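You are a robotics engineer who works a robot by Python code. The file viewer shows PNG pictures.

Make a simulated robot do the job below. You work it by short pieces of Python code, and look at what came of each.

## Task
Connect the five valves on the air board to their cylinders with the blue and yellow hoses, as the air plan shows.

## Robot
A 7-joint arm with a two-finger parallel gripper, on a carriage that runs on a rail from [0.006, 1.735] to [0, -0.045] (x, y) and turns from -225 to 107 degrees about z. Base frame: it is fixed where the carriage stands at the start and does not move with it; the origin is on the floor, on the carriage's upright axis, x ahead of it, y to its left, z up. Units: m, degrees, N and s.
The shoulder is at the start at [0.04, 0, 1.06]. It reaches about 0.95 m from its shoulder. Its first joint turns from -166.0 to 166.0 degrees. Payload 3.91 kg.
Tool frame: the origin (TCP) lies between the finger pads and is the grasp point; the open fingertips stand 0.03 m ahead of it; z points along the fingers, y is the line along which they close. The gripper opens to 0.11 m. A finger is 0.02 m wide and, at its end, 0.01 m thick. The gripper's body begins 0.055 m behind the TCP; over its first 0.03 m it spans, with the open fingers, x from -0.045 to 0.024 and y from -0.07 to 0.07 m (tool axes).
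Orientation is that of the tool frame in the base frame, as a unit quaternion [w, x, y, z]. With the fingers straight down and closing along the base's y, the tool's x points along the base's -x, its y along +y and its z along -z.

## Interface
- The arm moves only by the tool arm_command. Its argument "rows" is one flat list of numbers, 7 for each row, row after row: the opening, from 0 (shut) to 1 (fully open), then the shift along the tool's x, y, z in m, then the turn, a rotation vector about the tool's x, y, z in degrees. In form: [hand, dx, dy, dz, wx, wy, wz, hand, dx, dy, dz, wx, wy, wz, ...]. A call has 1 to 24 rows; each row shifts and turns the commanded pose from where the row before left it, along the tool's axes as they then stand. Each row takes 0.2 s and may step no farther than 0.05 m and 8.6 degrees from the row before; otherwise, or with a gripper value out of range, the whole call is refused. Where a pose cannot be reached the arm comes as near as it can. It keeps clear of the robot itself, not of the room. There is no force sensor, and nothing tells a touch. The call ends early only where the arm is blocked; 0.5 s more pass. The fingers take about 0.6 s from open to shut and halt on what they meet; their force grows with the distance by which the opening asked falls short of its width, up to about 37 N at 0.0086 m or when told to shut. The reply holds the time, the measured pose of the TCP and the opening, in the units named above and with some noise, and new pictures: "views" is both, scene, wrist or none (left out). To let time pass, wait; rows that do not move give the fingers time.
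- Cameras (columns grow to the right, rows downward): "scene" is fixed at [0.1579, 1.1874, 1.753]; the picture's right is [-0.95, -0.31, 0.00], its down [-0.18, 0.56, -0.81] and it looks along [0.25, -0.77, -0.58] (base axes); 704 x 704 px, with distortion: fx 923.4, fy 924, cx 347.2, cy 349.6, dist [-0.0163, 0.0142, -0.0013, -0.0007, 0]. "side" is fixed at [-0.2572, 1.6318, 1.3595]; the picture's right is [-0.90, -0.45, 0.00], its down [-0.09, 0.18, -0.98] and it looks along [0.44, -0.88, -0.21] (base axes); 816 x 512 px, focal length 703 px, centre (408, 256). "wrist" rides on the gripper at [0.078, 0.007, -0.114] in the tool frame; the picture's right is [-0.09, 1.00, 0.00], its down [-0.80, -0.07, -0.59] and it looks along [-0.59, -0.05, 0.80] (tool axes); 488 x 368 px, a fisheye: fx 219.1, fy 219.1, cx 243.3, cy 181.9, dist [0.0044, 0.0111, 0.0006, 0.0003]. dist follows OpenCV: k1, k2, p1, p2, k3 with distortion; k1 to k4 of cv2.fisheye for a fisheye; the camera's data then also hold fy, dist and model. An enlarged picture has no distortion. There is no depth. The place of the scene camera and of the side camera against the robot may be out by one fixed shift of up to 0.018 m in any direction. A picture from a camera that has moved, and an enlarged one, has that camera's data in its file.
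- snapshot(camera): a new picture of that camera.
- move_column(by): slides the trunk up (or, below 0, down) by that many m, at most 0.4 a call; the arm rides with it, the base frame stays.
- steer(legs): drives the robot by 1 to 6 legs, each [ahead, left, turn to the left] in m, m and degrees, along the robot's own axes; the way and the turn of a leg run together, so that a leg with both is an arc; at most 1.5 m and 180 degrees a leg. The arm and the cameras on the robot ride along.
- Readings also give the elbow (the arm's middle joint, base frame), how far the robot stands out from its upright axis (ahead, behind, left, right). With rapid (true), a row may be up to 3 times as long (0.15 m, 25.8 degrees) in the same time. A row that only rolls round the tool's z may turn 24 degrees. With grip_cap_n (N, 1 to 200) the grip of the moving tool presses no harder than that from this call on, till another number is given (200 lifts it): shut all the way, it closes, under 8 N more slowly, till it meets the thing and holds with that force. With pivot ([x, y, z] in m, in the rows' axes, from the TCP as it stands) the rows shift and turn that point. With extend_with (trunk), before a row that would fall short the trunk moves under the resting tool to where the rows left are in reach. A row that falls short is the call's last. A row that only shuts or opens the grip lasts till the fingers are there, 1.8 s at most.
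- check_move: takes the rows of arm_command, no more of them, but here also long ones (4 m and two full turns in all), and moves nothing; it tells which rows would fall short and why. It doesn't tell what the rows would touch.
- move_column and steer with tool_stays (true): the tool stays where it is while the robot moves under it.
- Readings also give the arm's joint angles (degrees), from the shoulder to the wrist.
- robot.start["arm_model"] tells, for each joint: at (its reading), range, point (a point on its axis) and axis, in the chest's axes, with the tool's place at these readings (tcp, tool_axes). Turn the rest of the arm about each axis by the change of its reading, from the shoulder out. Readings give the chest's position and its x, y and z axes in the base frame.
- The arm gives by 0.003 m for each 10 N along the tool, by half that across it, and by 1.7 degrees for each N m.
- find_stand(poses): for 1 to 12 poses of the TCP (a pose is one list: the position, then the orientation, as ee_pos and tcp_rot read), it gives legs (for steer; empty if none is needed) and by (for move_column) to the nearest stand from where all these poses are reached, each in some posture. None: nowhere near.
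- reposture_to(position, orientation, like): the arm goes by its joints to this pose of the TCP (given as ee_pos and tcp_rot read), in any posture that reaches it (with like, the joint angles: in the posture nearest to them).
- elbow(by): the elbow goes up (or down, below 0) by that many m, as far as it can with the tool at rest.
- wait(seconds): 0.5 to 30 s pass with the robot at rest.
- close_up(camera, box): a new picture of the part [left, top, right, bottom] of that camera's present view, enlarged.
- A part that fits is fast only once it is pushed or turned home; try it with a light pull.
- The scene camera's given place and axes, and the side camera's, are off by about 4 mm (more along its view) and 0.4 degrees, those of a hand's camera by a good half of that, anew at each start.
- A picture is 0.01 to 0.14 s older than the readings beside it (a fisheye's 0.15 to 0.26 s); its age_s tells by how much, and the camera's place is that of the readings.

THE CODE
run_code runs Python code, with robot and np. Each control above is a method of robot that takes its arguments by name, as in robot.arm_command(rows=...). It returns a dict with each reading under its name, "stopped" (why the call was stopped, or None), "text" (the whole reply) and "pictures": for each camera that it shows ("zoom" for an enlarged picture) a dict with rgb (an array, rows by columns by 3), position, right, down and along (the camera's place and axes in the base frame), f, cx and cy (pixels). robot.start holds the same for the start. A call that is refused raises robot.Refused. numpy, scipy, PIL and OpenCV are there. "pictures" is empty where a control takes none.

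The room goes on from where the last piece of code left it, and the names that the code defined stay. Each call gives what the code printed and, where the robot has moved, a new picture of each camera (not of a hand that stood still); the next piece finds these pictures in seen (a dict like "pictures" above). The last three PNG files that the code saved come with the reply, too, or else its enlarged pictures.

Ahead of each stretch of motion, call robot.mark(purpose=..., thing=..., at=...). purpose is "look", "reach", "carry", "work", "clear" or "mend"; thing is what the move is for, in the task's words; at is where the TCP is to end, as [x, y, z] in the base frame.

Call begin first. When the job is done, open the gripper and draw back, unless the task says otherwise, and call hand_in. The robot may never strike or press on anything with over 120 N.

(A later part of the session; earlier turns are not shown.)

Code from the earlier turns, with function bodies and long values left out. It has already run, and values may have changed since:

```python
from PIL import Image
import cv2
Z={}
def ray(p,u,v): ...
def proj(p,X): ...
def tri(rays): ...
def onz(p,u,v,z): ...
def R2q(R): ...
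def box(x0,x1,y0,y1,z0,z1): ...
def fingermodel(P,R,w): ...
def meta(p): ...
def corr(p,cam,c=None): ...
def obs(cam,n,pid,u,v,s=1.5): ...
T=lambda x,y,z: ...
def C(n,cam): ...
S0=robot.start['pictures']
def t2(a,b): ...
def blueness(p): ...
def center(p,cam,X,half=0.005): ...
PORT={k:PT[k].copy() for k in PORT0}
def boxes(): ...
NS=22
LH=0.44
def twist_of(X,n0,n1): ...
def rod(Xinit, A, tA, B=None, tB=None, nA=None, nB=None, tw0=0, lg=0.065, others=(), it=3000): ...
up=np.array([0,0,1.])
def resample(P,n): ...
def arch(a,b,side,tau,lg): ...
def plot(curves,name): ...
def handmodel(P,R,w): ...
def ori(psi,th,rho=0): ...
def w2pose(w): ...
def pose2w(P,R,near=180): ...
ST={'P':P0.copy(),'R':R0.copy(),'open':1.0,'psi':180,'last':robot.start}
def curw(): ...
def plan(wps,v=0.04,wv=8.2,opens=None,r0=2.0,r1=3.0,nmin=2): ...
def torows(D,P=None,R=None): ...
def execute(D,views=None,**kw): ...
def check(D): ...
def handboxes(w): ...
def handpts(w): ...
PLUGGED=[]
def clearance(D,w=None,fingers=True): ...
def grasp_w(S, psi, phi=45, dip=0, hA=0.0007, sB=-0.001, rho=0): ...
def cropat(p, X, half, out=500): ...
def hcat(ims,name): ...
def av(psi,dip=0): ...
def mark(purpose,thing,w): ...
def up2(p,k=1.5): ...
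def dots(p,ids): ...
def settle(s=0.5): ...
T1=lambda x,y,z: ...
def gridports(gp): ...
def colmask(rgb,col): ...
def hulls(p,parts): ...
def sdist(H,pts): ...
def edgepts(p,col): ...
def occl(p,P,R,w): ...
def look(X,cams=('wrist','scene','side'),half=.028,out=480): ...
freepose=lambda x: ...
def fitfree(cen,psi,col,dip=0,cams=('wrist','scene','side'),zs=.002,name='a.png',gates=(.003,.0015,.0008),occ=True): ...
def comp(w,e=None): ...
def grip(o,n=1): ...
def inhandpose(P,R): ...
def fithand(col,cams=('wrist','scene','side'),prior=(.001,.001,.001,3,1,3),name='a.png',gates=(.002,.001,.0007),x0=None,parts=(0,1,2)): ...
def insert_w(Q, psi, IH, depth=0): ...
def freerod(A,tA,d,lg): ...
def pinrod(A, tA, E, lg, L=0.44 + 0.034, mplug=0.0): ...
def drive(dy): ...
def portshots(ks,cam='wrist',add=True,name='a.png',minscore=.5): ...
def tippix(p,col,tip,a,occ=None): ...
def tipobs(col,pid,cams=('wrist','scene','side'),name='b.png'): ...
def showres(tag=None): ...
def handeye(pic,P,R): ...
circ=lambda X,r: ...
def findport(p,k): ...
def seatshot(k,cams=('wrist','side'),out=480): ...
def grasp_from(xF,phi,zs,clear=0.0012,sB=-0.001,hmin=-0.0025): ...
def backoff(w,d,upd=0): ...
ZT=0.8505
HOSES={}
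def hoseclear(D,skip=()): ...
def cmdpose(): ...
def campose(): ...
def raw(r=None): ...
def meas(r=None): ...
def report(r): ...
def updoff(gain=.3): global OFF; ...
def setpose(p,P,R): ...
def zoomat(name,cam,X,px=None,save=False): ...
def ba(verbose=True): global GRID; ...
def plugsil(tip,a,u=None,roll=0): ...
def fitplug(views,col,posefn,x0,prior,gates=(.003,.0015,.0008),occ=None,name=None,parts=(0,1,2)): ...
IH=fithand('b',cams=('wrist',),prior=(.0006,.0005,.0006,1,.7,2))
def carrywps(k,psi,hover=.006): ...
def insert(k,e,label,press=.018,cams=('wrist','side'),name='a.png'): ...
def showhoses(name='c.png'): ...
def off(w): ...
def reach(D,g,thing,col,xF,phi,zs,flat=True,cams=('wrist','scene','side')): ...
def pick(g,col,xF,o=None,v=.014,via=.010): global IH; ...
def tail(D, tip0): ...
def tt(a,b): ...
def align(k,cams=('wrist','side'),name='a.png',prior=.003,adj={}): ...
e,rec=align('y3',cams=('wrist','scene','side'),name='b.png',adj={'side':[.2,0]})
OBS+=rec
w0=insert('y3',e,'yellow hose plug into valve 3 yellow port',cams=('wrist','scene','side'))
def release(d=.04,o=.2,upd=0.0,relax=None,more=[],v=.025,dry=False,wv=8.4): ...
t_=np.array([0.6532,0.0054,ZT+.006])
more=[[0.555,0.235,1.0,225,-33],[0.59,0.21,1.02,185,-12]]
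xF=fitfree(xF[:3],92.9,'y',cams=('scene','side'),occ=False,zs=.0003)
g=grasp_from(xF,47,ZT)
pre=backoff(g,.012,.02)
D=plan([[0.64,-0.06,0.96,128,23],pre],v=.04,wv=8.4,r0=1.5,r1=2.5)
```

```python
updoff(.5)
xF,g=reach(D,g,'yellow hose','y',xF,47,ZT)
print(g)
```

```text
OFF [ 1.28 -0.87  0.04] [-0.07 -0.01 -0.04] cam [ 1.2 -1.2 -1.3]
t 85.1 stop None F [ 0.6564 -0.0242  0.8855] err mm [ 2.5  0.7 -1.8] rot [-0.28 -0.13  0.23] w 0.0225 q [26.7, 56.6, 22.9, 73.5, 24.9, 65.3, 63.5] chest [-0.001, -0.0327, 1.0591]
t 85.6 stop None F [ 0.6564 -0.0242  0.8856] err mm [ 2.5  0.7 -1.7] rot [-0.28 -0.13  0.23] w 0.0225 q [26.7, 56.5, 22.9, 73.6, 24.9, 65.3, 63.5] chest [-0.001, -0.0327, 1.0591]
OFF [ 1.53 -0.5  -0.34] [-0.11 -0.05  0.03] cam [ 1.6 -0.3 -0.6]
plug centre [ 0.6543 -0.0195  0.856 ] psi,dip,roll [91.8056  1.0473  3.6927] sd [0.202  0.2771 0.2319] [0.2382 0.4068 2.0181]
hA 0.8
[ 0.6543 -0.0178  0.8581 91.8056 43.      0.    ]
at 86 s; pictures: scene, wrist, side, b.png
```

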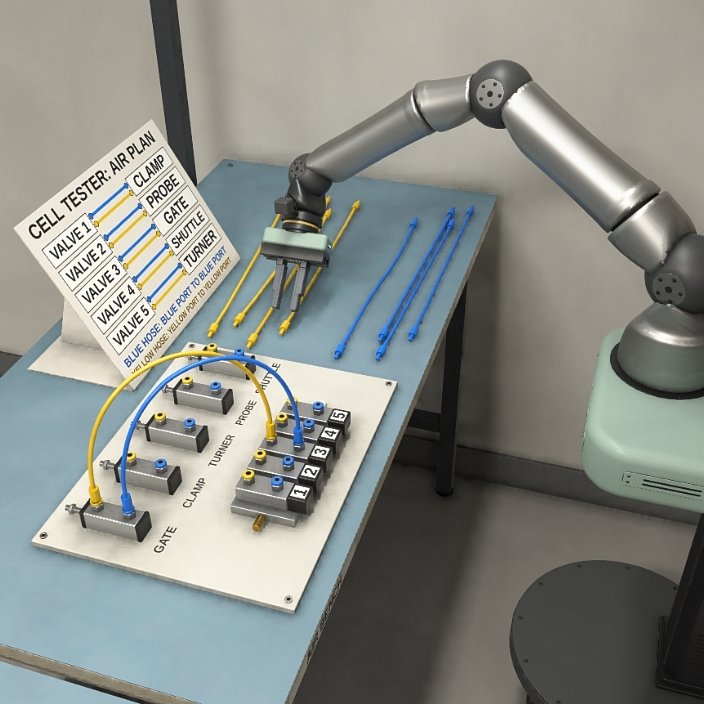

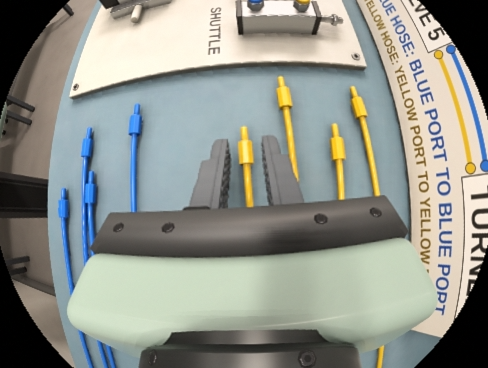

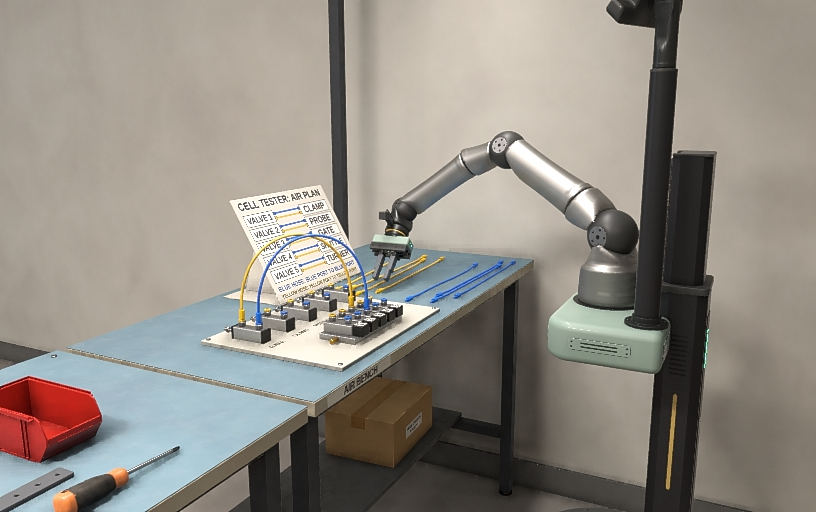

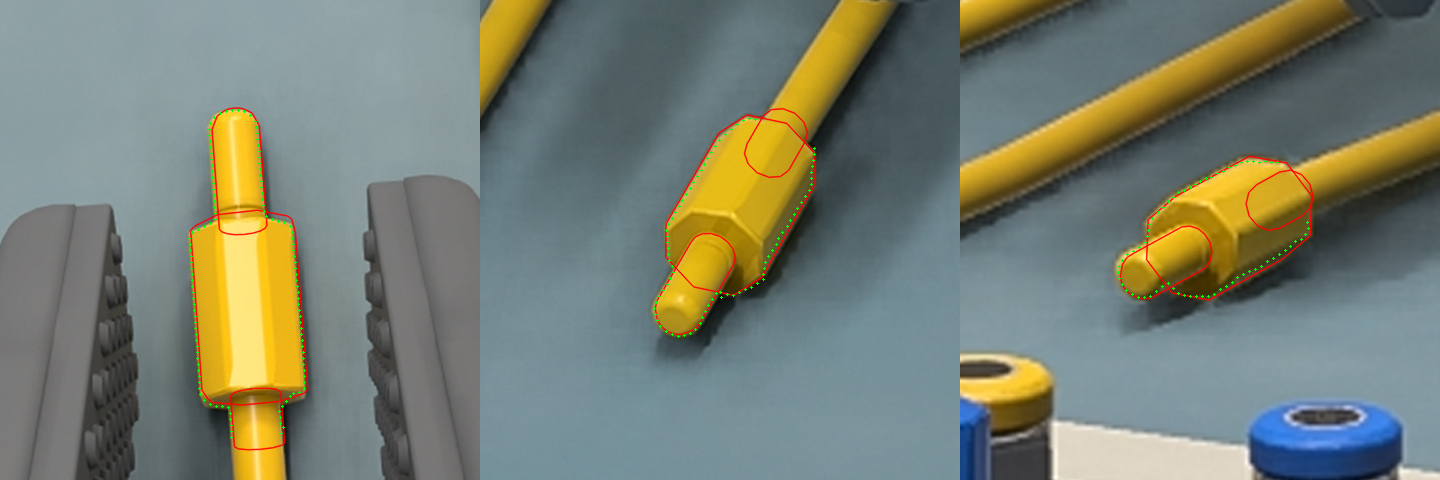

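```python
g[:3]-=av(g[3])*.0005
pick(g,'y',xF)
hov=carrywps('y1',158,.007);w=curw()
wps=[w+np.r_[-.003,.003,.03,0,-4,0],[0.585,0.07,0.97,102,12],[0.49,0.20,0.995,118,-25],[0.462,0.31,0.99,138,-44],[0.50,0.376,0.972,152,-46],hov+np.r_[-.006,0,.012,0,0,0],hov]
D=plan(wps,v=.036,wv=8.2,r1=3.5)
print(len(D),check(D),clearance(D[2:]),hoseclear(D),tail(D,[0.6703,-0.4994])[-8:])
```

```text
t 87.2 stop None F [ 0.6536 -0.0173  0.8568] err mm [ 0.8  0.6 -1.7] rot [-0.28 -0.1  -0.01] w 0.0107 q [26.1, 59.1, 22.7, 73.9, 24.9, 63.0, 61.9] chest [-0.001, -0.0327, 1.0591]
t 87.7 stop None F [ 0.6536 -0.0173  0.8569] err mm [ 0.8  0.6 -1.6] rot [-0.28 -0.1  -0.01] w 0.0107 q [26.1, 59.1, 22.7, 73.9, 24.9, 63.0, 61.9] chest [-0.001, -0.0327, 1.0591]
OFF [ 1.46 -0.44 -0.59] [-0.14 -0.05  0.02] cam [ 1.8 -1.5 -1.7]
expected [-1.7757  0.0569 30.1557] [47.1369  0.      0.    ]
in hand [-1.939  -0.228  29.9137] [47.7194 -0.329  -0.019 ] sd [0.2756 0.0854 0.5196] [0.8621 0.2343 1.9961] tip [0.6532 0.0042 0.8568] axis [-0.0376  0.9992  0.0102]
21 every row is in reach {'fingers': (22.8, 18), 'body': (78.1, 18), 'cam': (100.3, 18)} {'bGf': (34, 14), 'bGb': (39, 12)} [[ 0.5828 -0.1102  0.    ]
 [ 0.5719 -0.0729  0.    ]
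 [ 0.5639 -0.0419  0.    ]
 [ 0.5598 -0.0201  0.    ]
 [ 0.559  -0.0132  0.    ]
 [ 0.559  -0.0132  0.0015]
 [ 0.559  -0.0132  0.0061]
 [ 0.559  -0.0132  0.0078]]
at 88 s; pictures: scene, wrist, side, a.png
```

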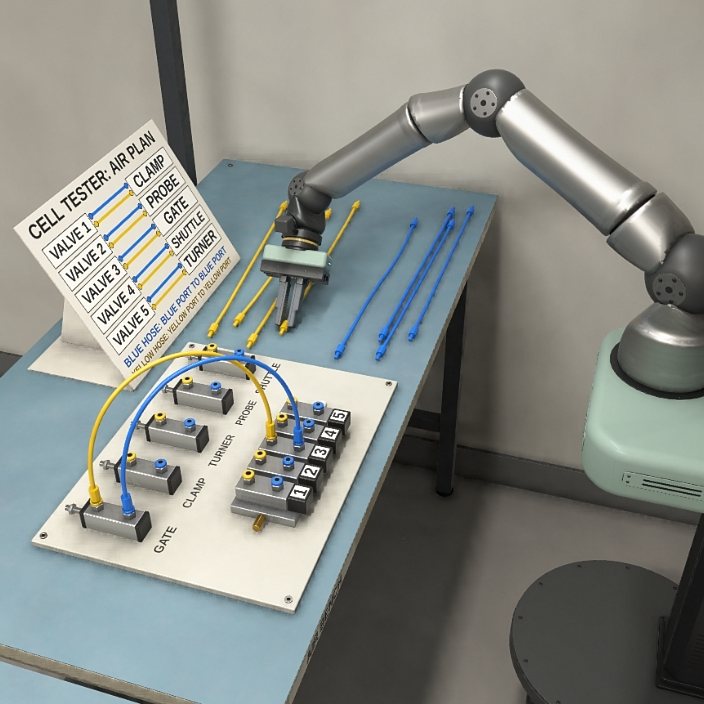

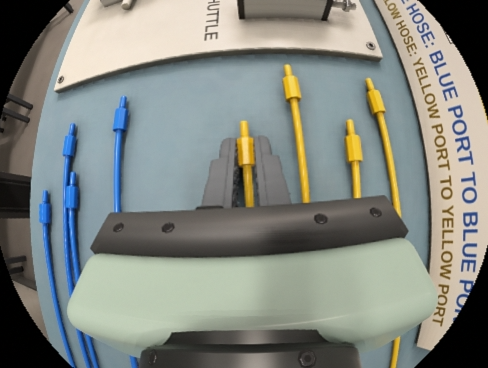

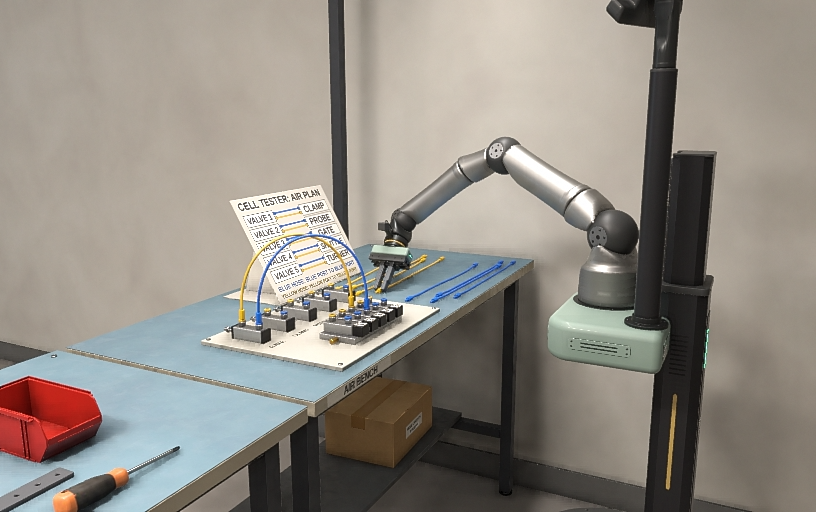

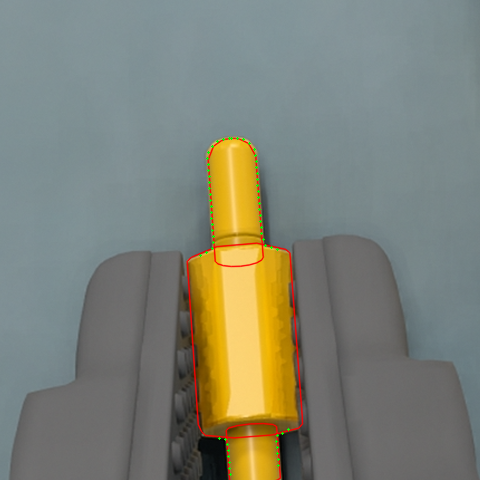

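```python
wps=[w+np.r_[-.001,.003,.03,0,-4,0],[0.625,0.08,0.97,102,15],[0.545,0.19,1.005,118,-12],[0.475,0.26,1.0,132,-35],[0.468,0.33,0.985,145,-45],[0.505,0.378,0.97,154,-47],hov+np.r_[-.006,0,.012,0,0,0],hov]
D=plan(wps,v=.036,wv=8.2,r1=3.5);ck=check(D);hc=hoseclear(D)
print(len(D),ck,clearance(D[2:]),hc,tail(D,[0.6703,-0.4994])[-1])
assert 'every row' in ck and min([v[0] for v in hc.values()]+[99])>15 and len(D)<=24
mark('carry','yellow hose',hov)
r=execute(D);r=settle();updoff()
e,rec=align('y1',cams=('wrist','side'),name='b.png');showhoses()
```

```text
21 every row is in reach {'fingers': (22.8, 18), 'body': (78.1, 18), 'cam': (100.3, 18)} {'bGf': (27, 14), 'bGb': (38, 11)} [ 0.5733 -0.0101  0.0102]
t 92.2 stop None F [0.5498 0.3854 0.938 ] err mm [ 2.5  1.5 -2.3] rot [-0.12 -0.26  0.06] w 0.0107 q [-51.7, 45.3, 4.0, 85.1, -64.0, 57.0, 117.3] chest [-0.001, -0.0327, 1.0595]
t 92.8 stop None F [0.5495 0.3852 0.9382] err mm [ 2.2  1.3 -2.1] rot [-0.12 -0.26  0.06] w 0.0107 q [-51.7, 45.2, 4.0, 85.2, -64.0, 57.0, 117.3] chest [-0.001, -0.0327, 1.0595]
OFF [ 1.68 -0.   -0.88] [-0.11 -0.11  0.02] cam [ 2.3  0.6 -0.6]
wrist port [-1.08  0.36] 0.93 tip [ 0.18 -0.23] -0.03
side port [-0.13 -0.25] 0.70 tip [-1.54  0.13] 0.29
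predicted port-tip [-0.301  -0.3678 -6.7699] measured [-1.3255 -1.3184 -6.1841] sd [0.3125 0.2165 0.2383] res [-0.  -0.6  0.1  0.8]
at 93 s; pictures: scene, wrist, side, b.png, c.png
```

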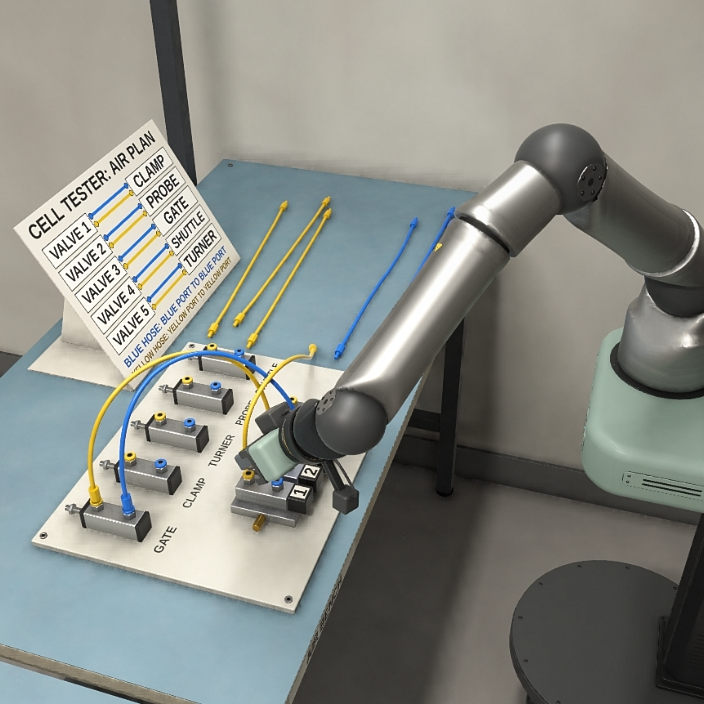

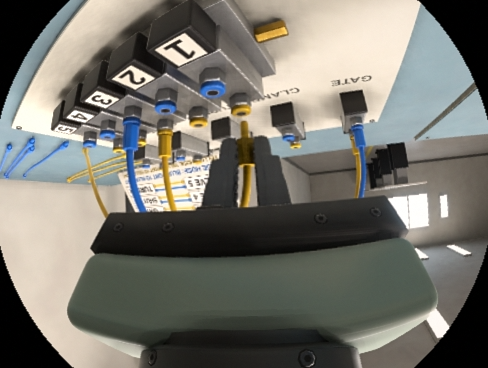

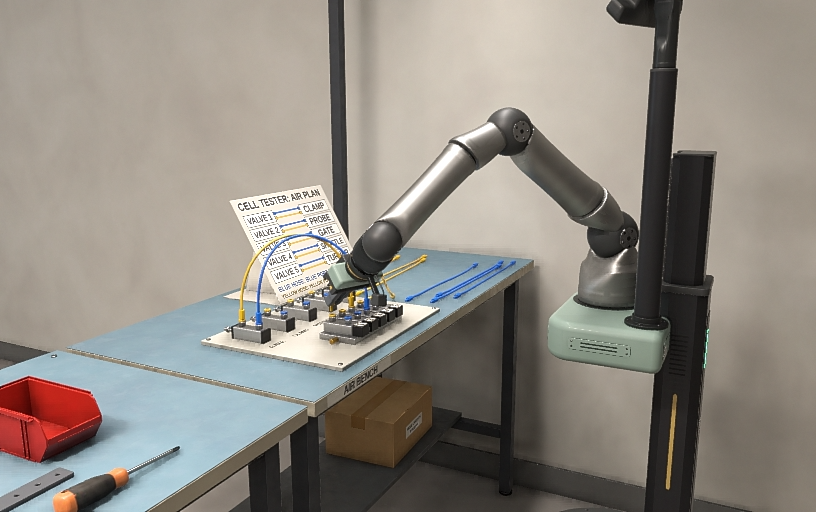

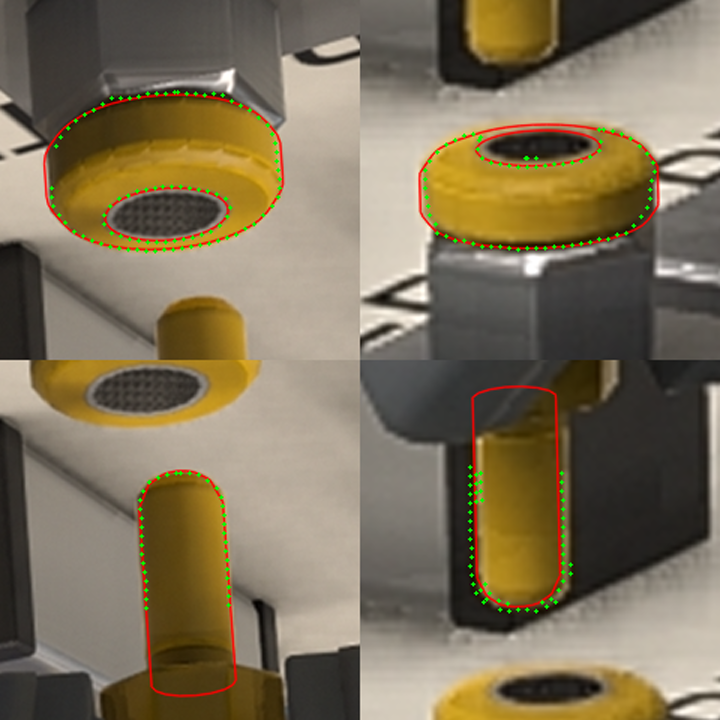

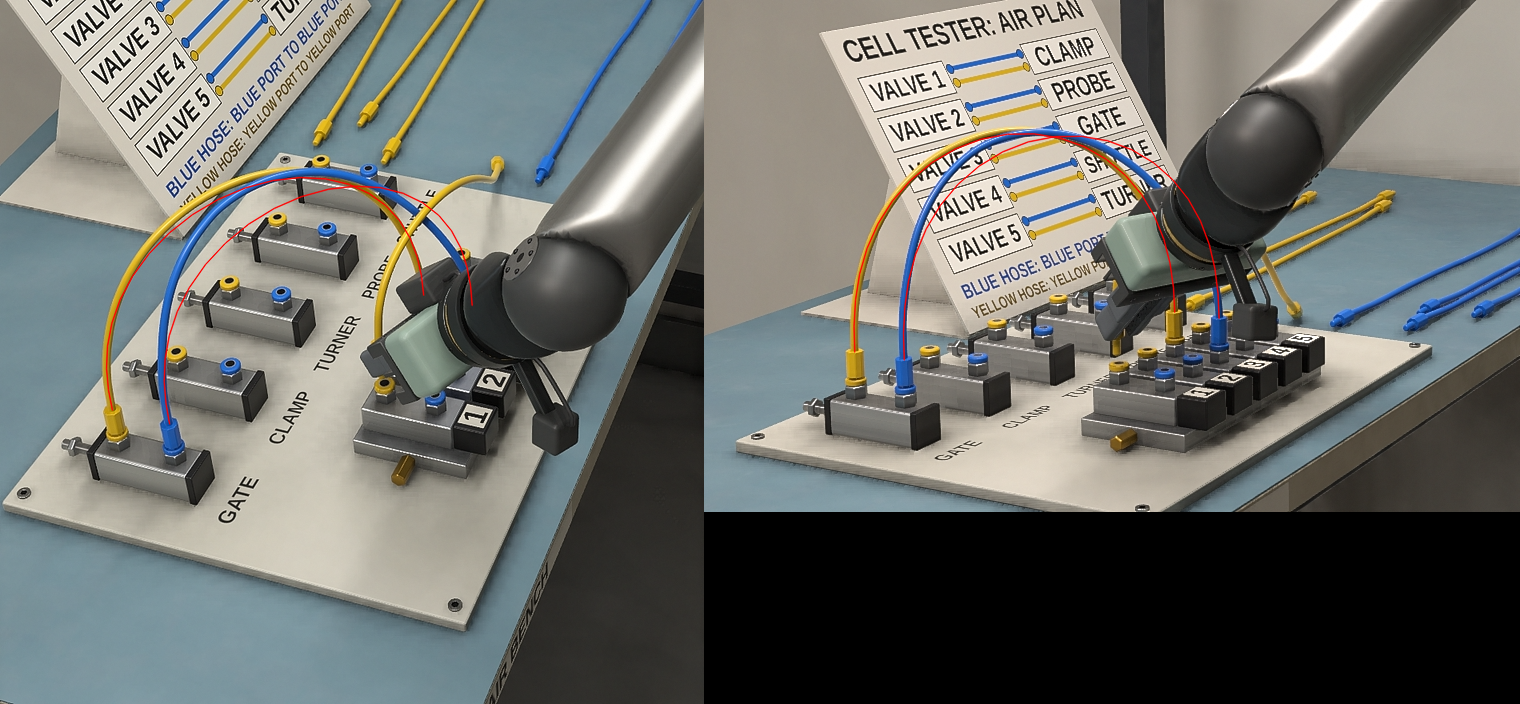

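```python
OBS+=rec
w0=insert('y1',e,'yellow hose plug into valve 1 yellow port',name='b.png')
c0=onz(C(S0['scene'],'scene'),312,349,ZT+.015);print(c0)
V=look(c0,('scene','side'),half=.05,out=700);hcat([v['rgb'] for v in V],'a.png')
```

```text
t 94.1 stop None F [0.5499 0.3829 0.9277] err mm [3.9 0.4 0.6] rot [-0.18 -0.56  0.04] w 0.0107 q [-52.2, 46.1, 3.4, 85.8, -64.9, 56.1, 119.1] chest [-0.0011, -0.0328, 1.0595]
t 95.6 stop None F [0.5484 0.3826 0.9189] err mm [ 2.9 -0.2 -4.4] rot [-0.08 -0.05  0.04] w 0.0107 q [-52.2, 46.6, 3.2, 86.0, -65.0, 55.5, 119.5] chest [-0.0006, -0.0325, 1.0592]
t 96.1 stop None F [0.5484 0.3826 0.9189] err mm [ 2.9 -0.2 -4.4] rot [ 0.07 -0.08 -0.02] w 0.0107 q [-52.2, 46.6, 3.2, 86.0, -65.0, 55.4, 119.6] chest [-0.0007, -0.0325, 1.0594]
[0.5838 0.0414 0.8655]
at 96 s; pictures: scene, wrist, side, b.png, a.png
```

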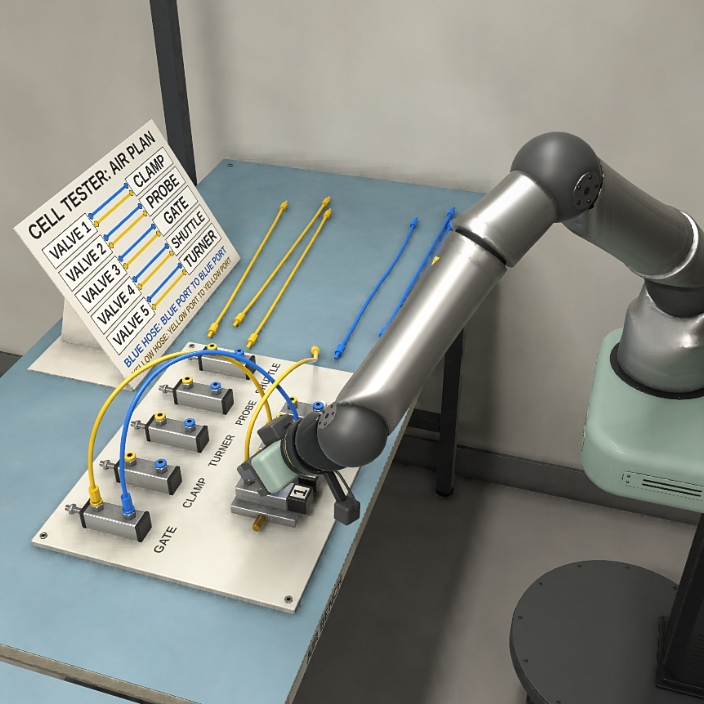

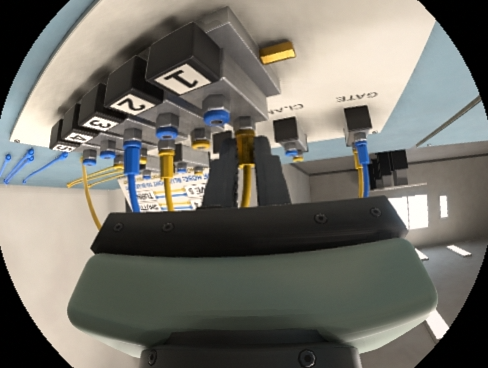

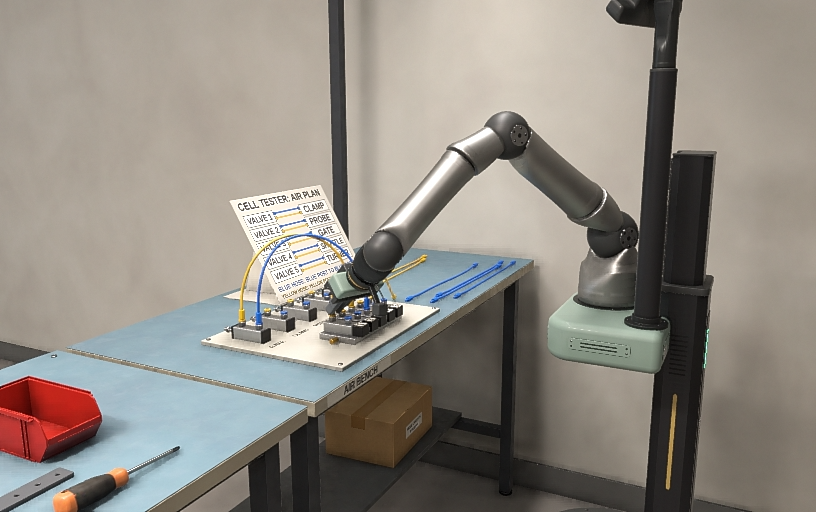

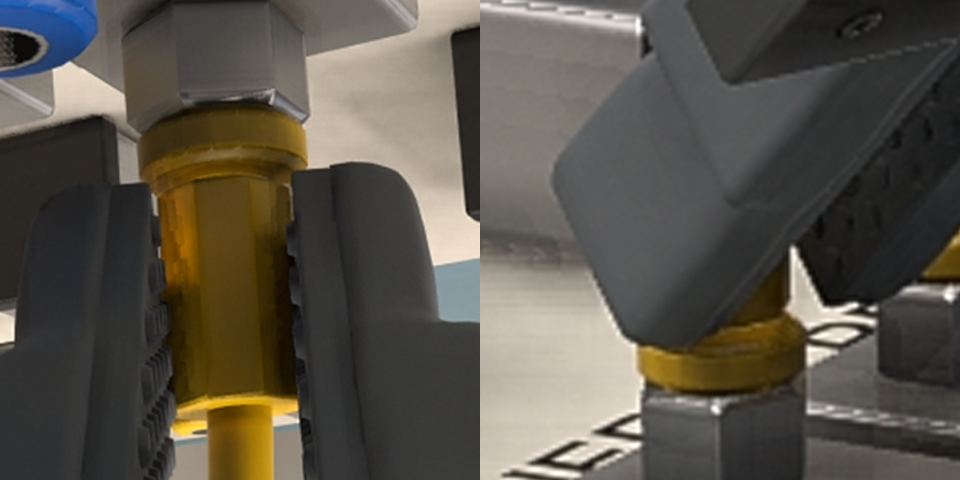

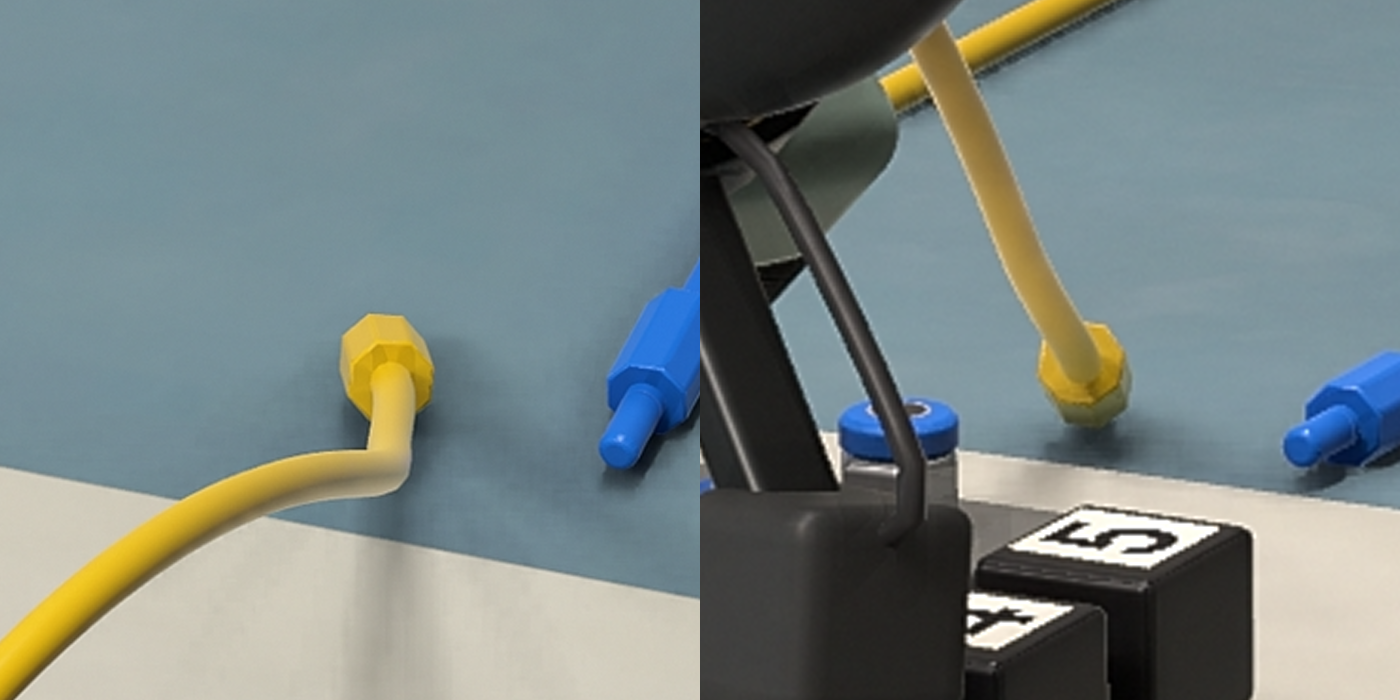

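```python
PLUGGED.append('y1')
bk,e2=tri([ray(V[0],390,374),ray(V[1],1083-700,366)]);print(bk,e2)
xF=fitfree(bk+av(293,22)*.01,293,'y',dip=22,cams=('scene','side'),occ=False,gates=(.002,.001,.0007))
tipF=xF[:3]+av(xF[3],xF[4])*.024;print('tip',tipF)
def spl(pts,n=40):
    from scipy.interpolate import CubicSpline
    pts=np.array(pts,float);s=np.r_[0,np.cumsum(np.linalg.norm(np.diff(pts,axis=0),axis=1))];return CubicSpline(s,pts)(np.linspace(0,s[-1],n))
HOSES['cur']=spl([PORT['y1']+up*.02,PORT['y1']+[-.003,-.008,.06],[0.53,0.315,1.02],[0.53,0.20,0.965],[0.555,0.09,0.895],xF[:3]]);showhoses()
g=grasp_from(xF,45,ZT);pre=backoff(g,.012,.02)
D0=release(relax=w0+np.r_[0,0,-.013,0,0,0],dry=True)
```

```text
[0.5769 0.0443 0.8647] [9.761719641900233e-05, 9.761719641910624e-05]
plug centre [0.579  0.039  0.8617] psi,dip,roll [291.753   23.5493  -5.6075] sd [0.4697 1.0032 0.5698] [0.7625 0.9963 1.895 ]
tip [0.5871 0.0185 0.8522]
hA -2.5
6 every row is in reach {'fingers': (22.3, 0), 'body': (91.5, 0), 'cam': (109.0, 0)} {'curf': (20, 0)}
at 96 s; pictures: scene, wrist, side, a.png, c.png
```

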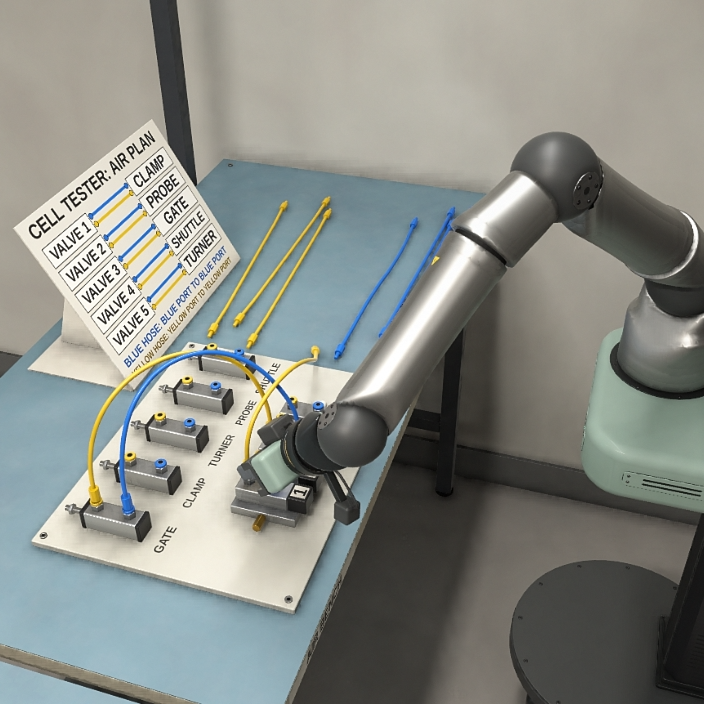

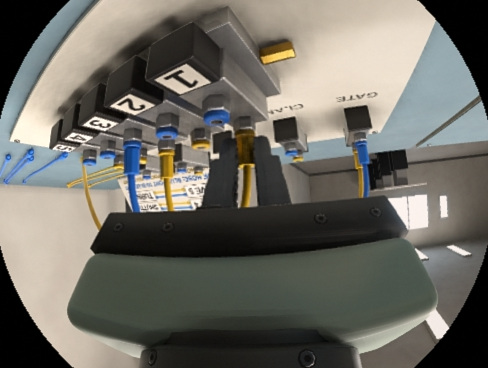

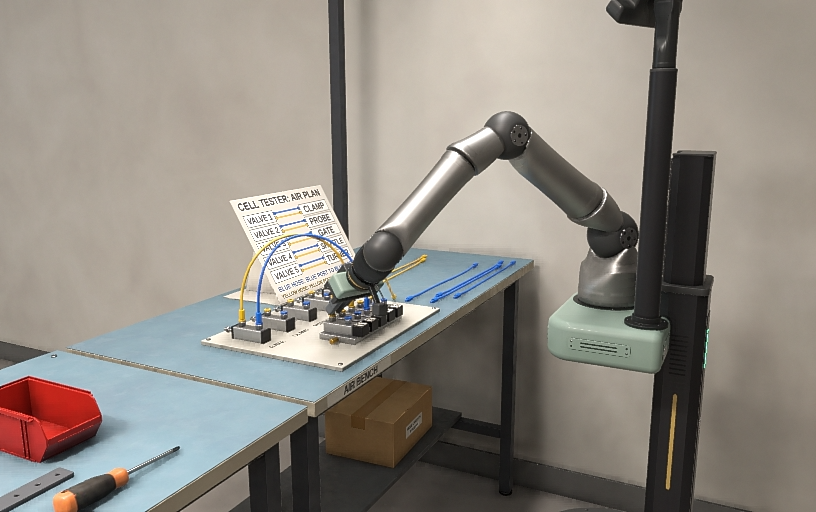

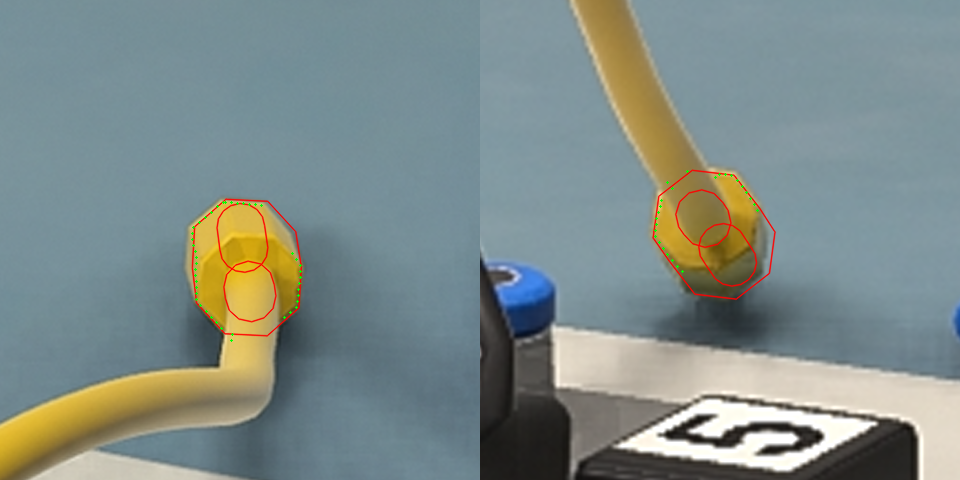

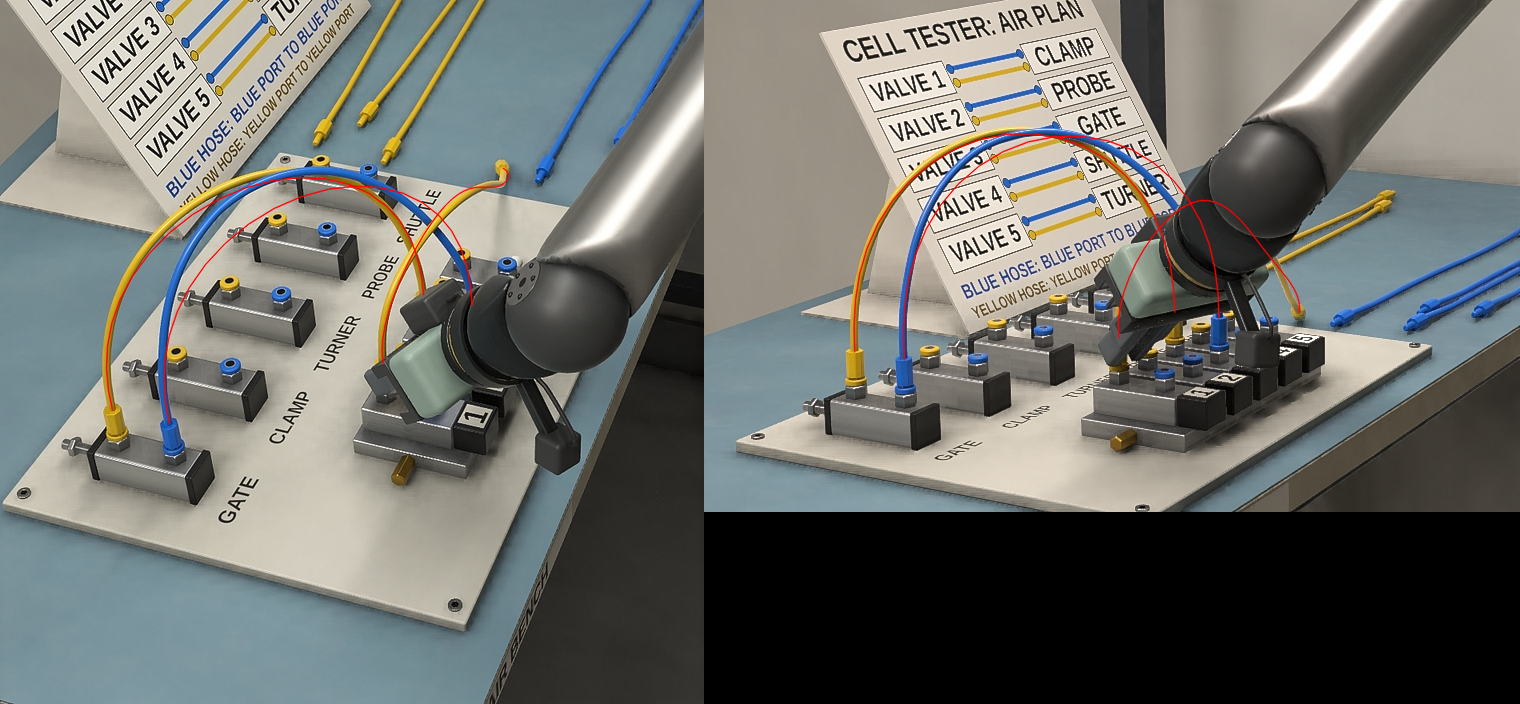

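```python
r=release(relax=w0+np.r_[0,0,-.013,0,0,0],d=.045)
xF[:3]=bk+av(295,22)*.01;xF[3:5]=295,22
g=grasp_from(xF,45,ZT);pre=backoff(g,.014,.02)
D=plan([[0.47,0.36,1.01,178,-36],[0.465,0.23,1.04,218,-16],[0.54,0.09,0.99,268,10],pre],v=.04,wv=8.4,r0=1.5,r1=2.5)
ck=check(D);hc=hoseclear(D);print(g,len(D),ck,clearance(D),hc)
assert 'every row' in ck and min([v[0] for v in hc.values()]+[99])>15 and len(D)<=24
xF,g=reach(D,g,'free end of the yellow hose','y',xF,45,ZT,flat=False);print(g,clearance([np.r_[g,.2]]))
```

```text
t 97.8 stop None F [0.5181 0.3954 0.9486] err mm [ 3.   0.5 -2.8] rot [ 0.02 -0.07  0.09] w 0.0219 q [-54.5, 43.0, 4.4, 87.6, -62.9, 58.9, 118.9] chest [-0.001, -0.0327, 1.0595]
hA -2.5
[  0.5813   0.0347   0.8589 295.      23.       0.    ] 21 every row is in reach {'fingers': (34.1, 20), 'body': (79.8, 20), 'cam': (134.5, 0)} {'curf': (17, 20)}
t 102.4 stop None F [0.5813 0.0402 0.8915] err mm [ 2.3  0.6 -0.3] rot [-0.07  0.05 -0.09] w 0.0219 q [3.8, 39.3, 28.7, 101.1, -52.9, 54.6, -59.8] chest [-0.0003, -0.0322, 1.0599]
t 102.9 stop None F [0.5817 0.0408 0.8917] err mm [ 2.7  1.2 -0.1] rot [-0.03 -0.13 -0.22] w 0.0219 q [3.8, 39.4, 28.7, 101.1, -53.0, 54.5, -59.8] chest [-0.0002, -0.0322, 1.0599]
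OFF [ 2.    0.17 -0.79] [-0.09 -0.1  -0.05] cam [ 2.9 -0.4 -1.3]
plug centre [0.5797 0.0386 0.8623] psi,dip,roll [294.3432  21.4922  -6.0121] sd [0.2018 0.2833 0.2795] [0.2732 0.7663 1.6736]
hA -2.5
[  0.5803   0.0374   0.8602 294.3432  23.5078   0.    ] {'fingers': (5.8, 0), 'body': (58.6, 0), 'cam': (146.4, 0)}
at 103 s; pictures: scene, wrist, side, b.png
```

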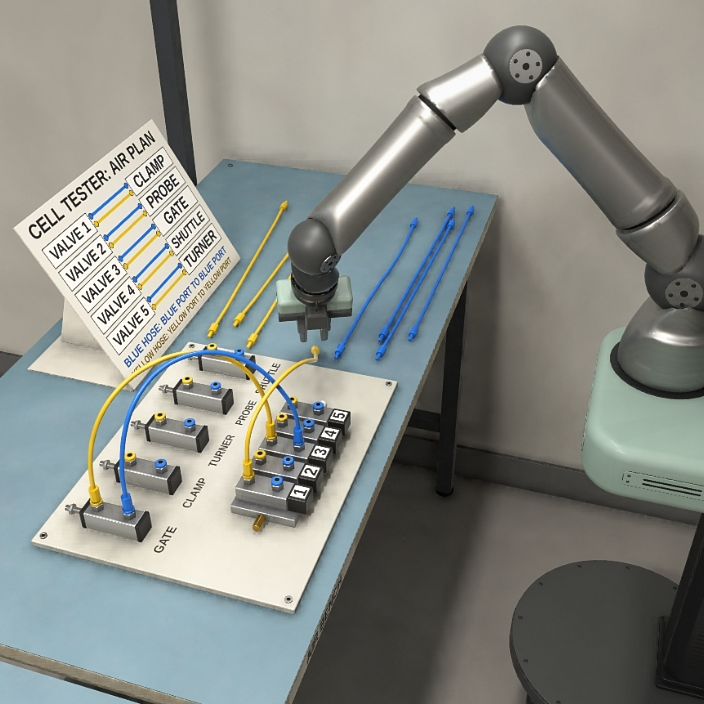

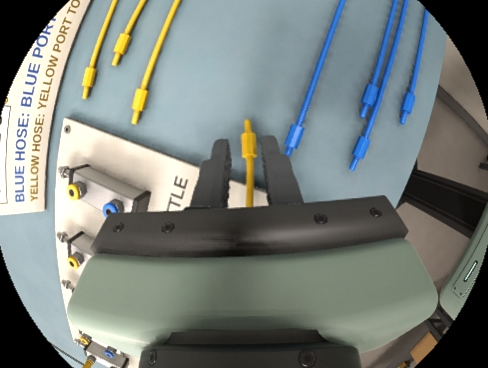

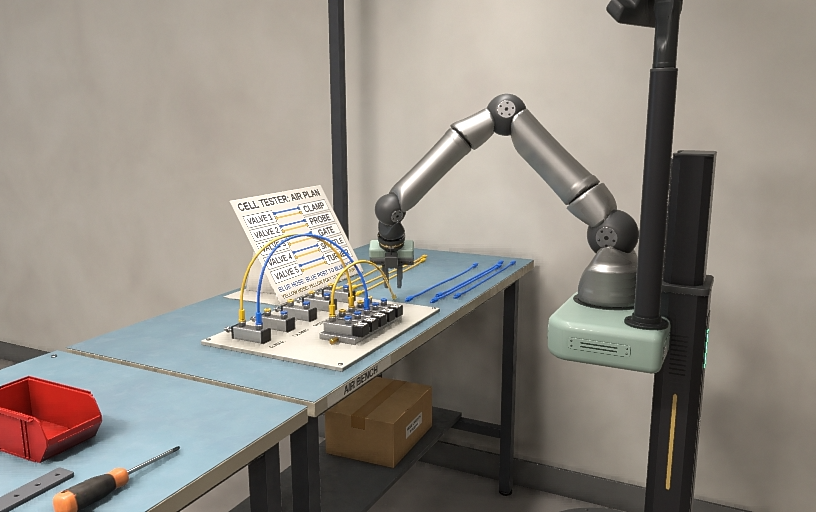

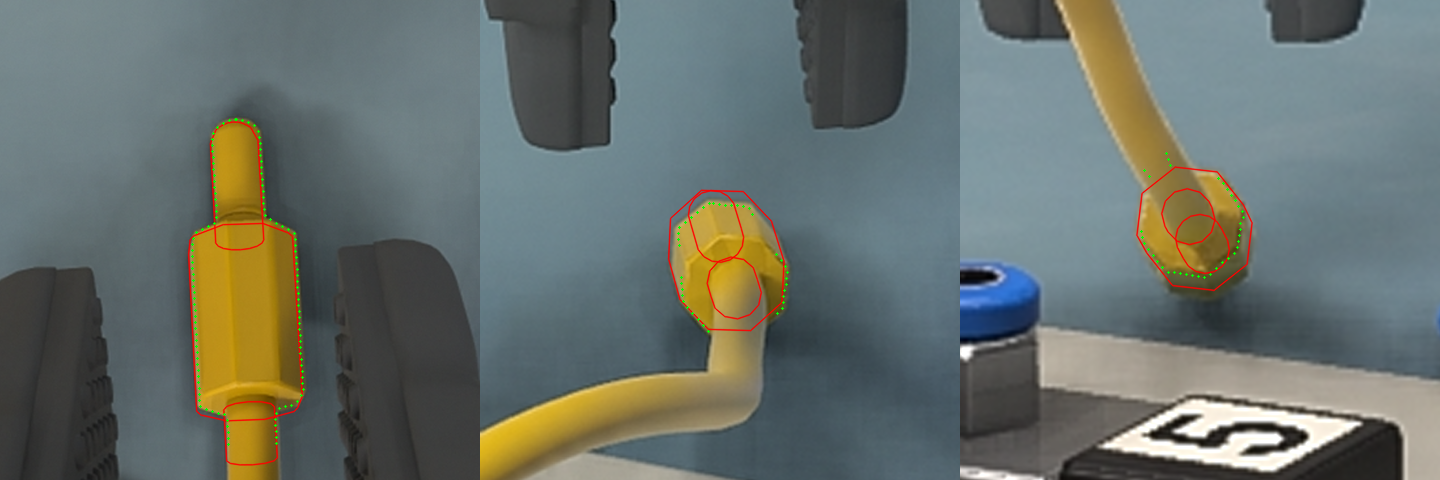

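```python
xF[:5]=0.5800,0.0378,0.8620,294.3,24
g=grasp_from(xF,45,ZT);pick(g,'y',xF);del HOSES['cur']
hov=carrywps('yC',262,.007);w=curw()
wps=[w+np.r_[0,.003,.035,0,0,0],[0.60,0.085,1.02,288,22],[0.645,0.17,1.12,282,10],[0.71,0.29,1.10,272,-20],[0.72,0.372,1.01,264,-42],hov+np.r_[0,0,.018,0,0,0],hov]
D=plan(wps,v=.036,wv=8.2,r1=3.5);ck=check(D);hc=hoseclear(D)
print(len(D),ck,clearance(D[2:]),hc)
def held(d):
    t,a,_,_=inhandpose(*w2pose(d[:6]))(IH);return t-a*.034,a
def heldrod(k,d,lg=.125):
    A=PORT[k]+up*.021;B,a=held(d);s=np.linspace(0,1,100)[:,None]
    for kk in np.arange(.01,.6,.005):
        Pp,L=resample((1-s)**3*A+3*(1-s)**2*s*(A+up*kk)+3*(1-s)*s*s*(B-a*kk)+s**3*B,NS+1)
        if L>LH: break
    return rod(Pp[1:-1],A,up,B,-a,lg=lg,it=600)[0][1:-1],kk
cv=[(HOSES['bG'],(0,0,255)),(HOSES['yG'],(230,170,0))]
for d in D[3::3]:
    X,kk=heldrod('y1',d);cv.append((X,(255,100,100)));print(d[:5].round(3),round(kk,3),end=' | ')
plot(cv,'b.png')
```

```text
hA -2.5
t 104.6 stop None F [0.58   0.036  0.8591] err mm [ 1.5 -0.6 -1.7] rot [-0.21 -0.28  0.  ] w 0.0109 q [4.2, 42.1, 27.4, 101.7, -54.1, 50.9, -58.3] chest [-0.0002, -0.0322, 1.0599]
t 105.1 stop None F [0.58   0.0361 0.8591] err mm [ 1.5 -0.5 -1.7] rot [-0.21 -0.28  0.  ] w 0.0109 q [4.2, 42.1, 27.4, 101.7, -54.1, 50.9, -58.3] chest [-0.0002, -0.0322, 1.0599]
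OFF [ 1.87 -0.05 -0.93] [-0.11 -0.13 -0.04] cam [ 1.3 -1.9 -1.1]
expected [-0.5194 -0.1857 27.4409] [44.8459  0.      0.    ]
in hand [-1.3802 -0.2479 27.0496] [45.1184 -0.1399 -0.0624] sd [0.2814 0.0911 0.52  ] [0.8559 0.2544 1.9939] tip [0.5888 0.0187 0.8524] axis [ 0.3789 -0.8334 -0.4024]
22 would fall short: row 12, 13 (row 12: the arm is stretched; short by 0.009 m and 2.0 degrees; another posture of the arm reaches the last pose; with extend_with the robot looks for a place from which the rows are in reach) {'fingers': (21.8, 19), 'body': (71.9, 19), 'cam': (51.3, 19)} {}
[  0.586   0.057   0.961 291.867  21.507] 0.22 | [  0.609   0.102   1.051 286.547  20.946] 0.24 | [  0.644   0.168   1.12  282.122  10.282] 0.225 | [  0.698   0.258   1.109 274.863 -11.301] 0.22 | [  0.717   0.338   1.063 267.48  -33.256] 0.23 | [  0.719   0.387   0.975 262.362 -44.449] 0.245 | [  0.718   0.391   0.931 261.859 -45.118] 0.25 |
at 105 s; pictures: scene, wrist, side, a.png, b.png
```

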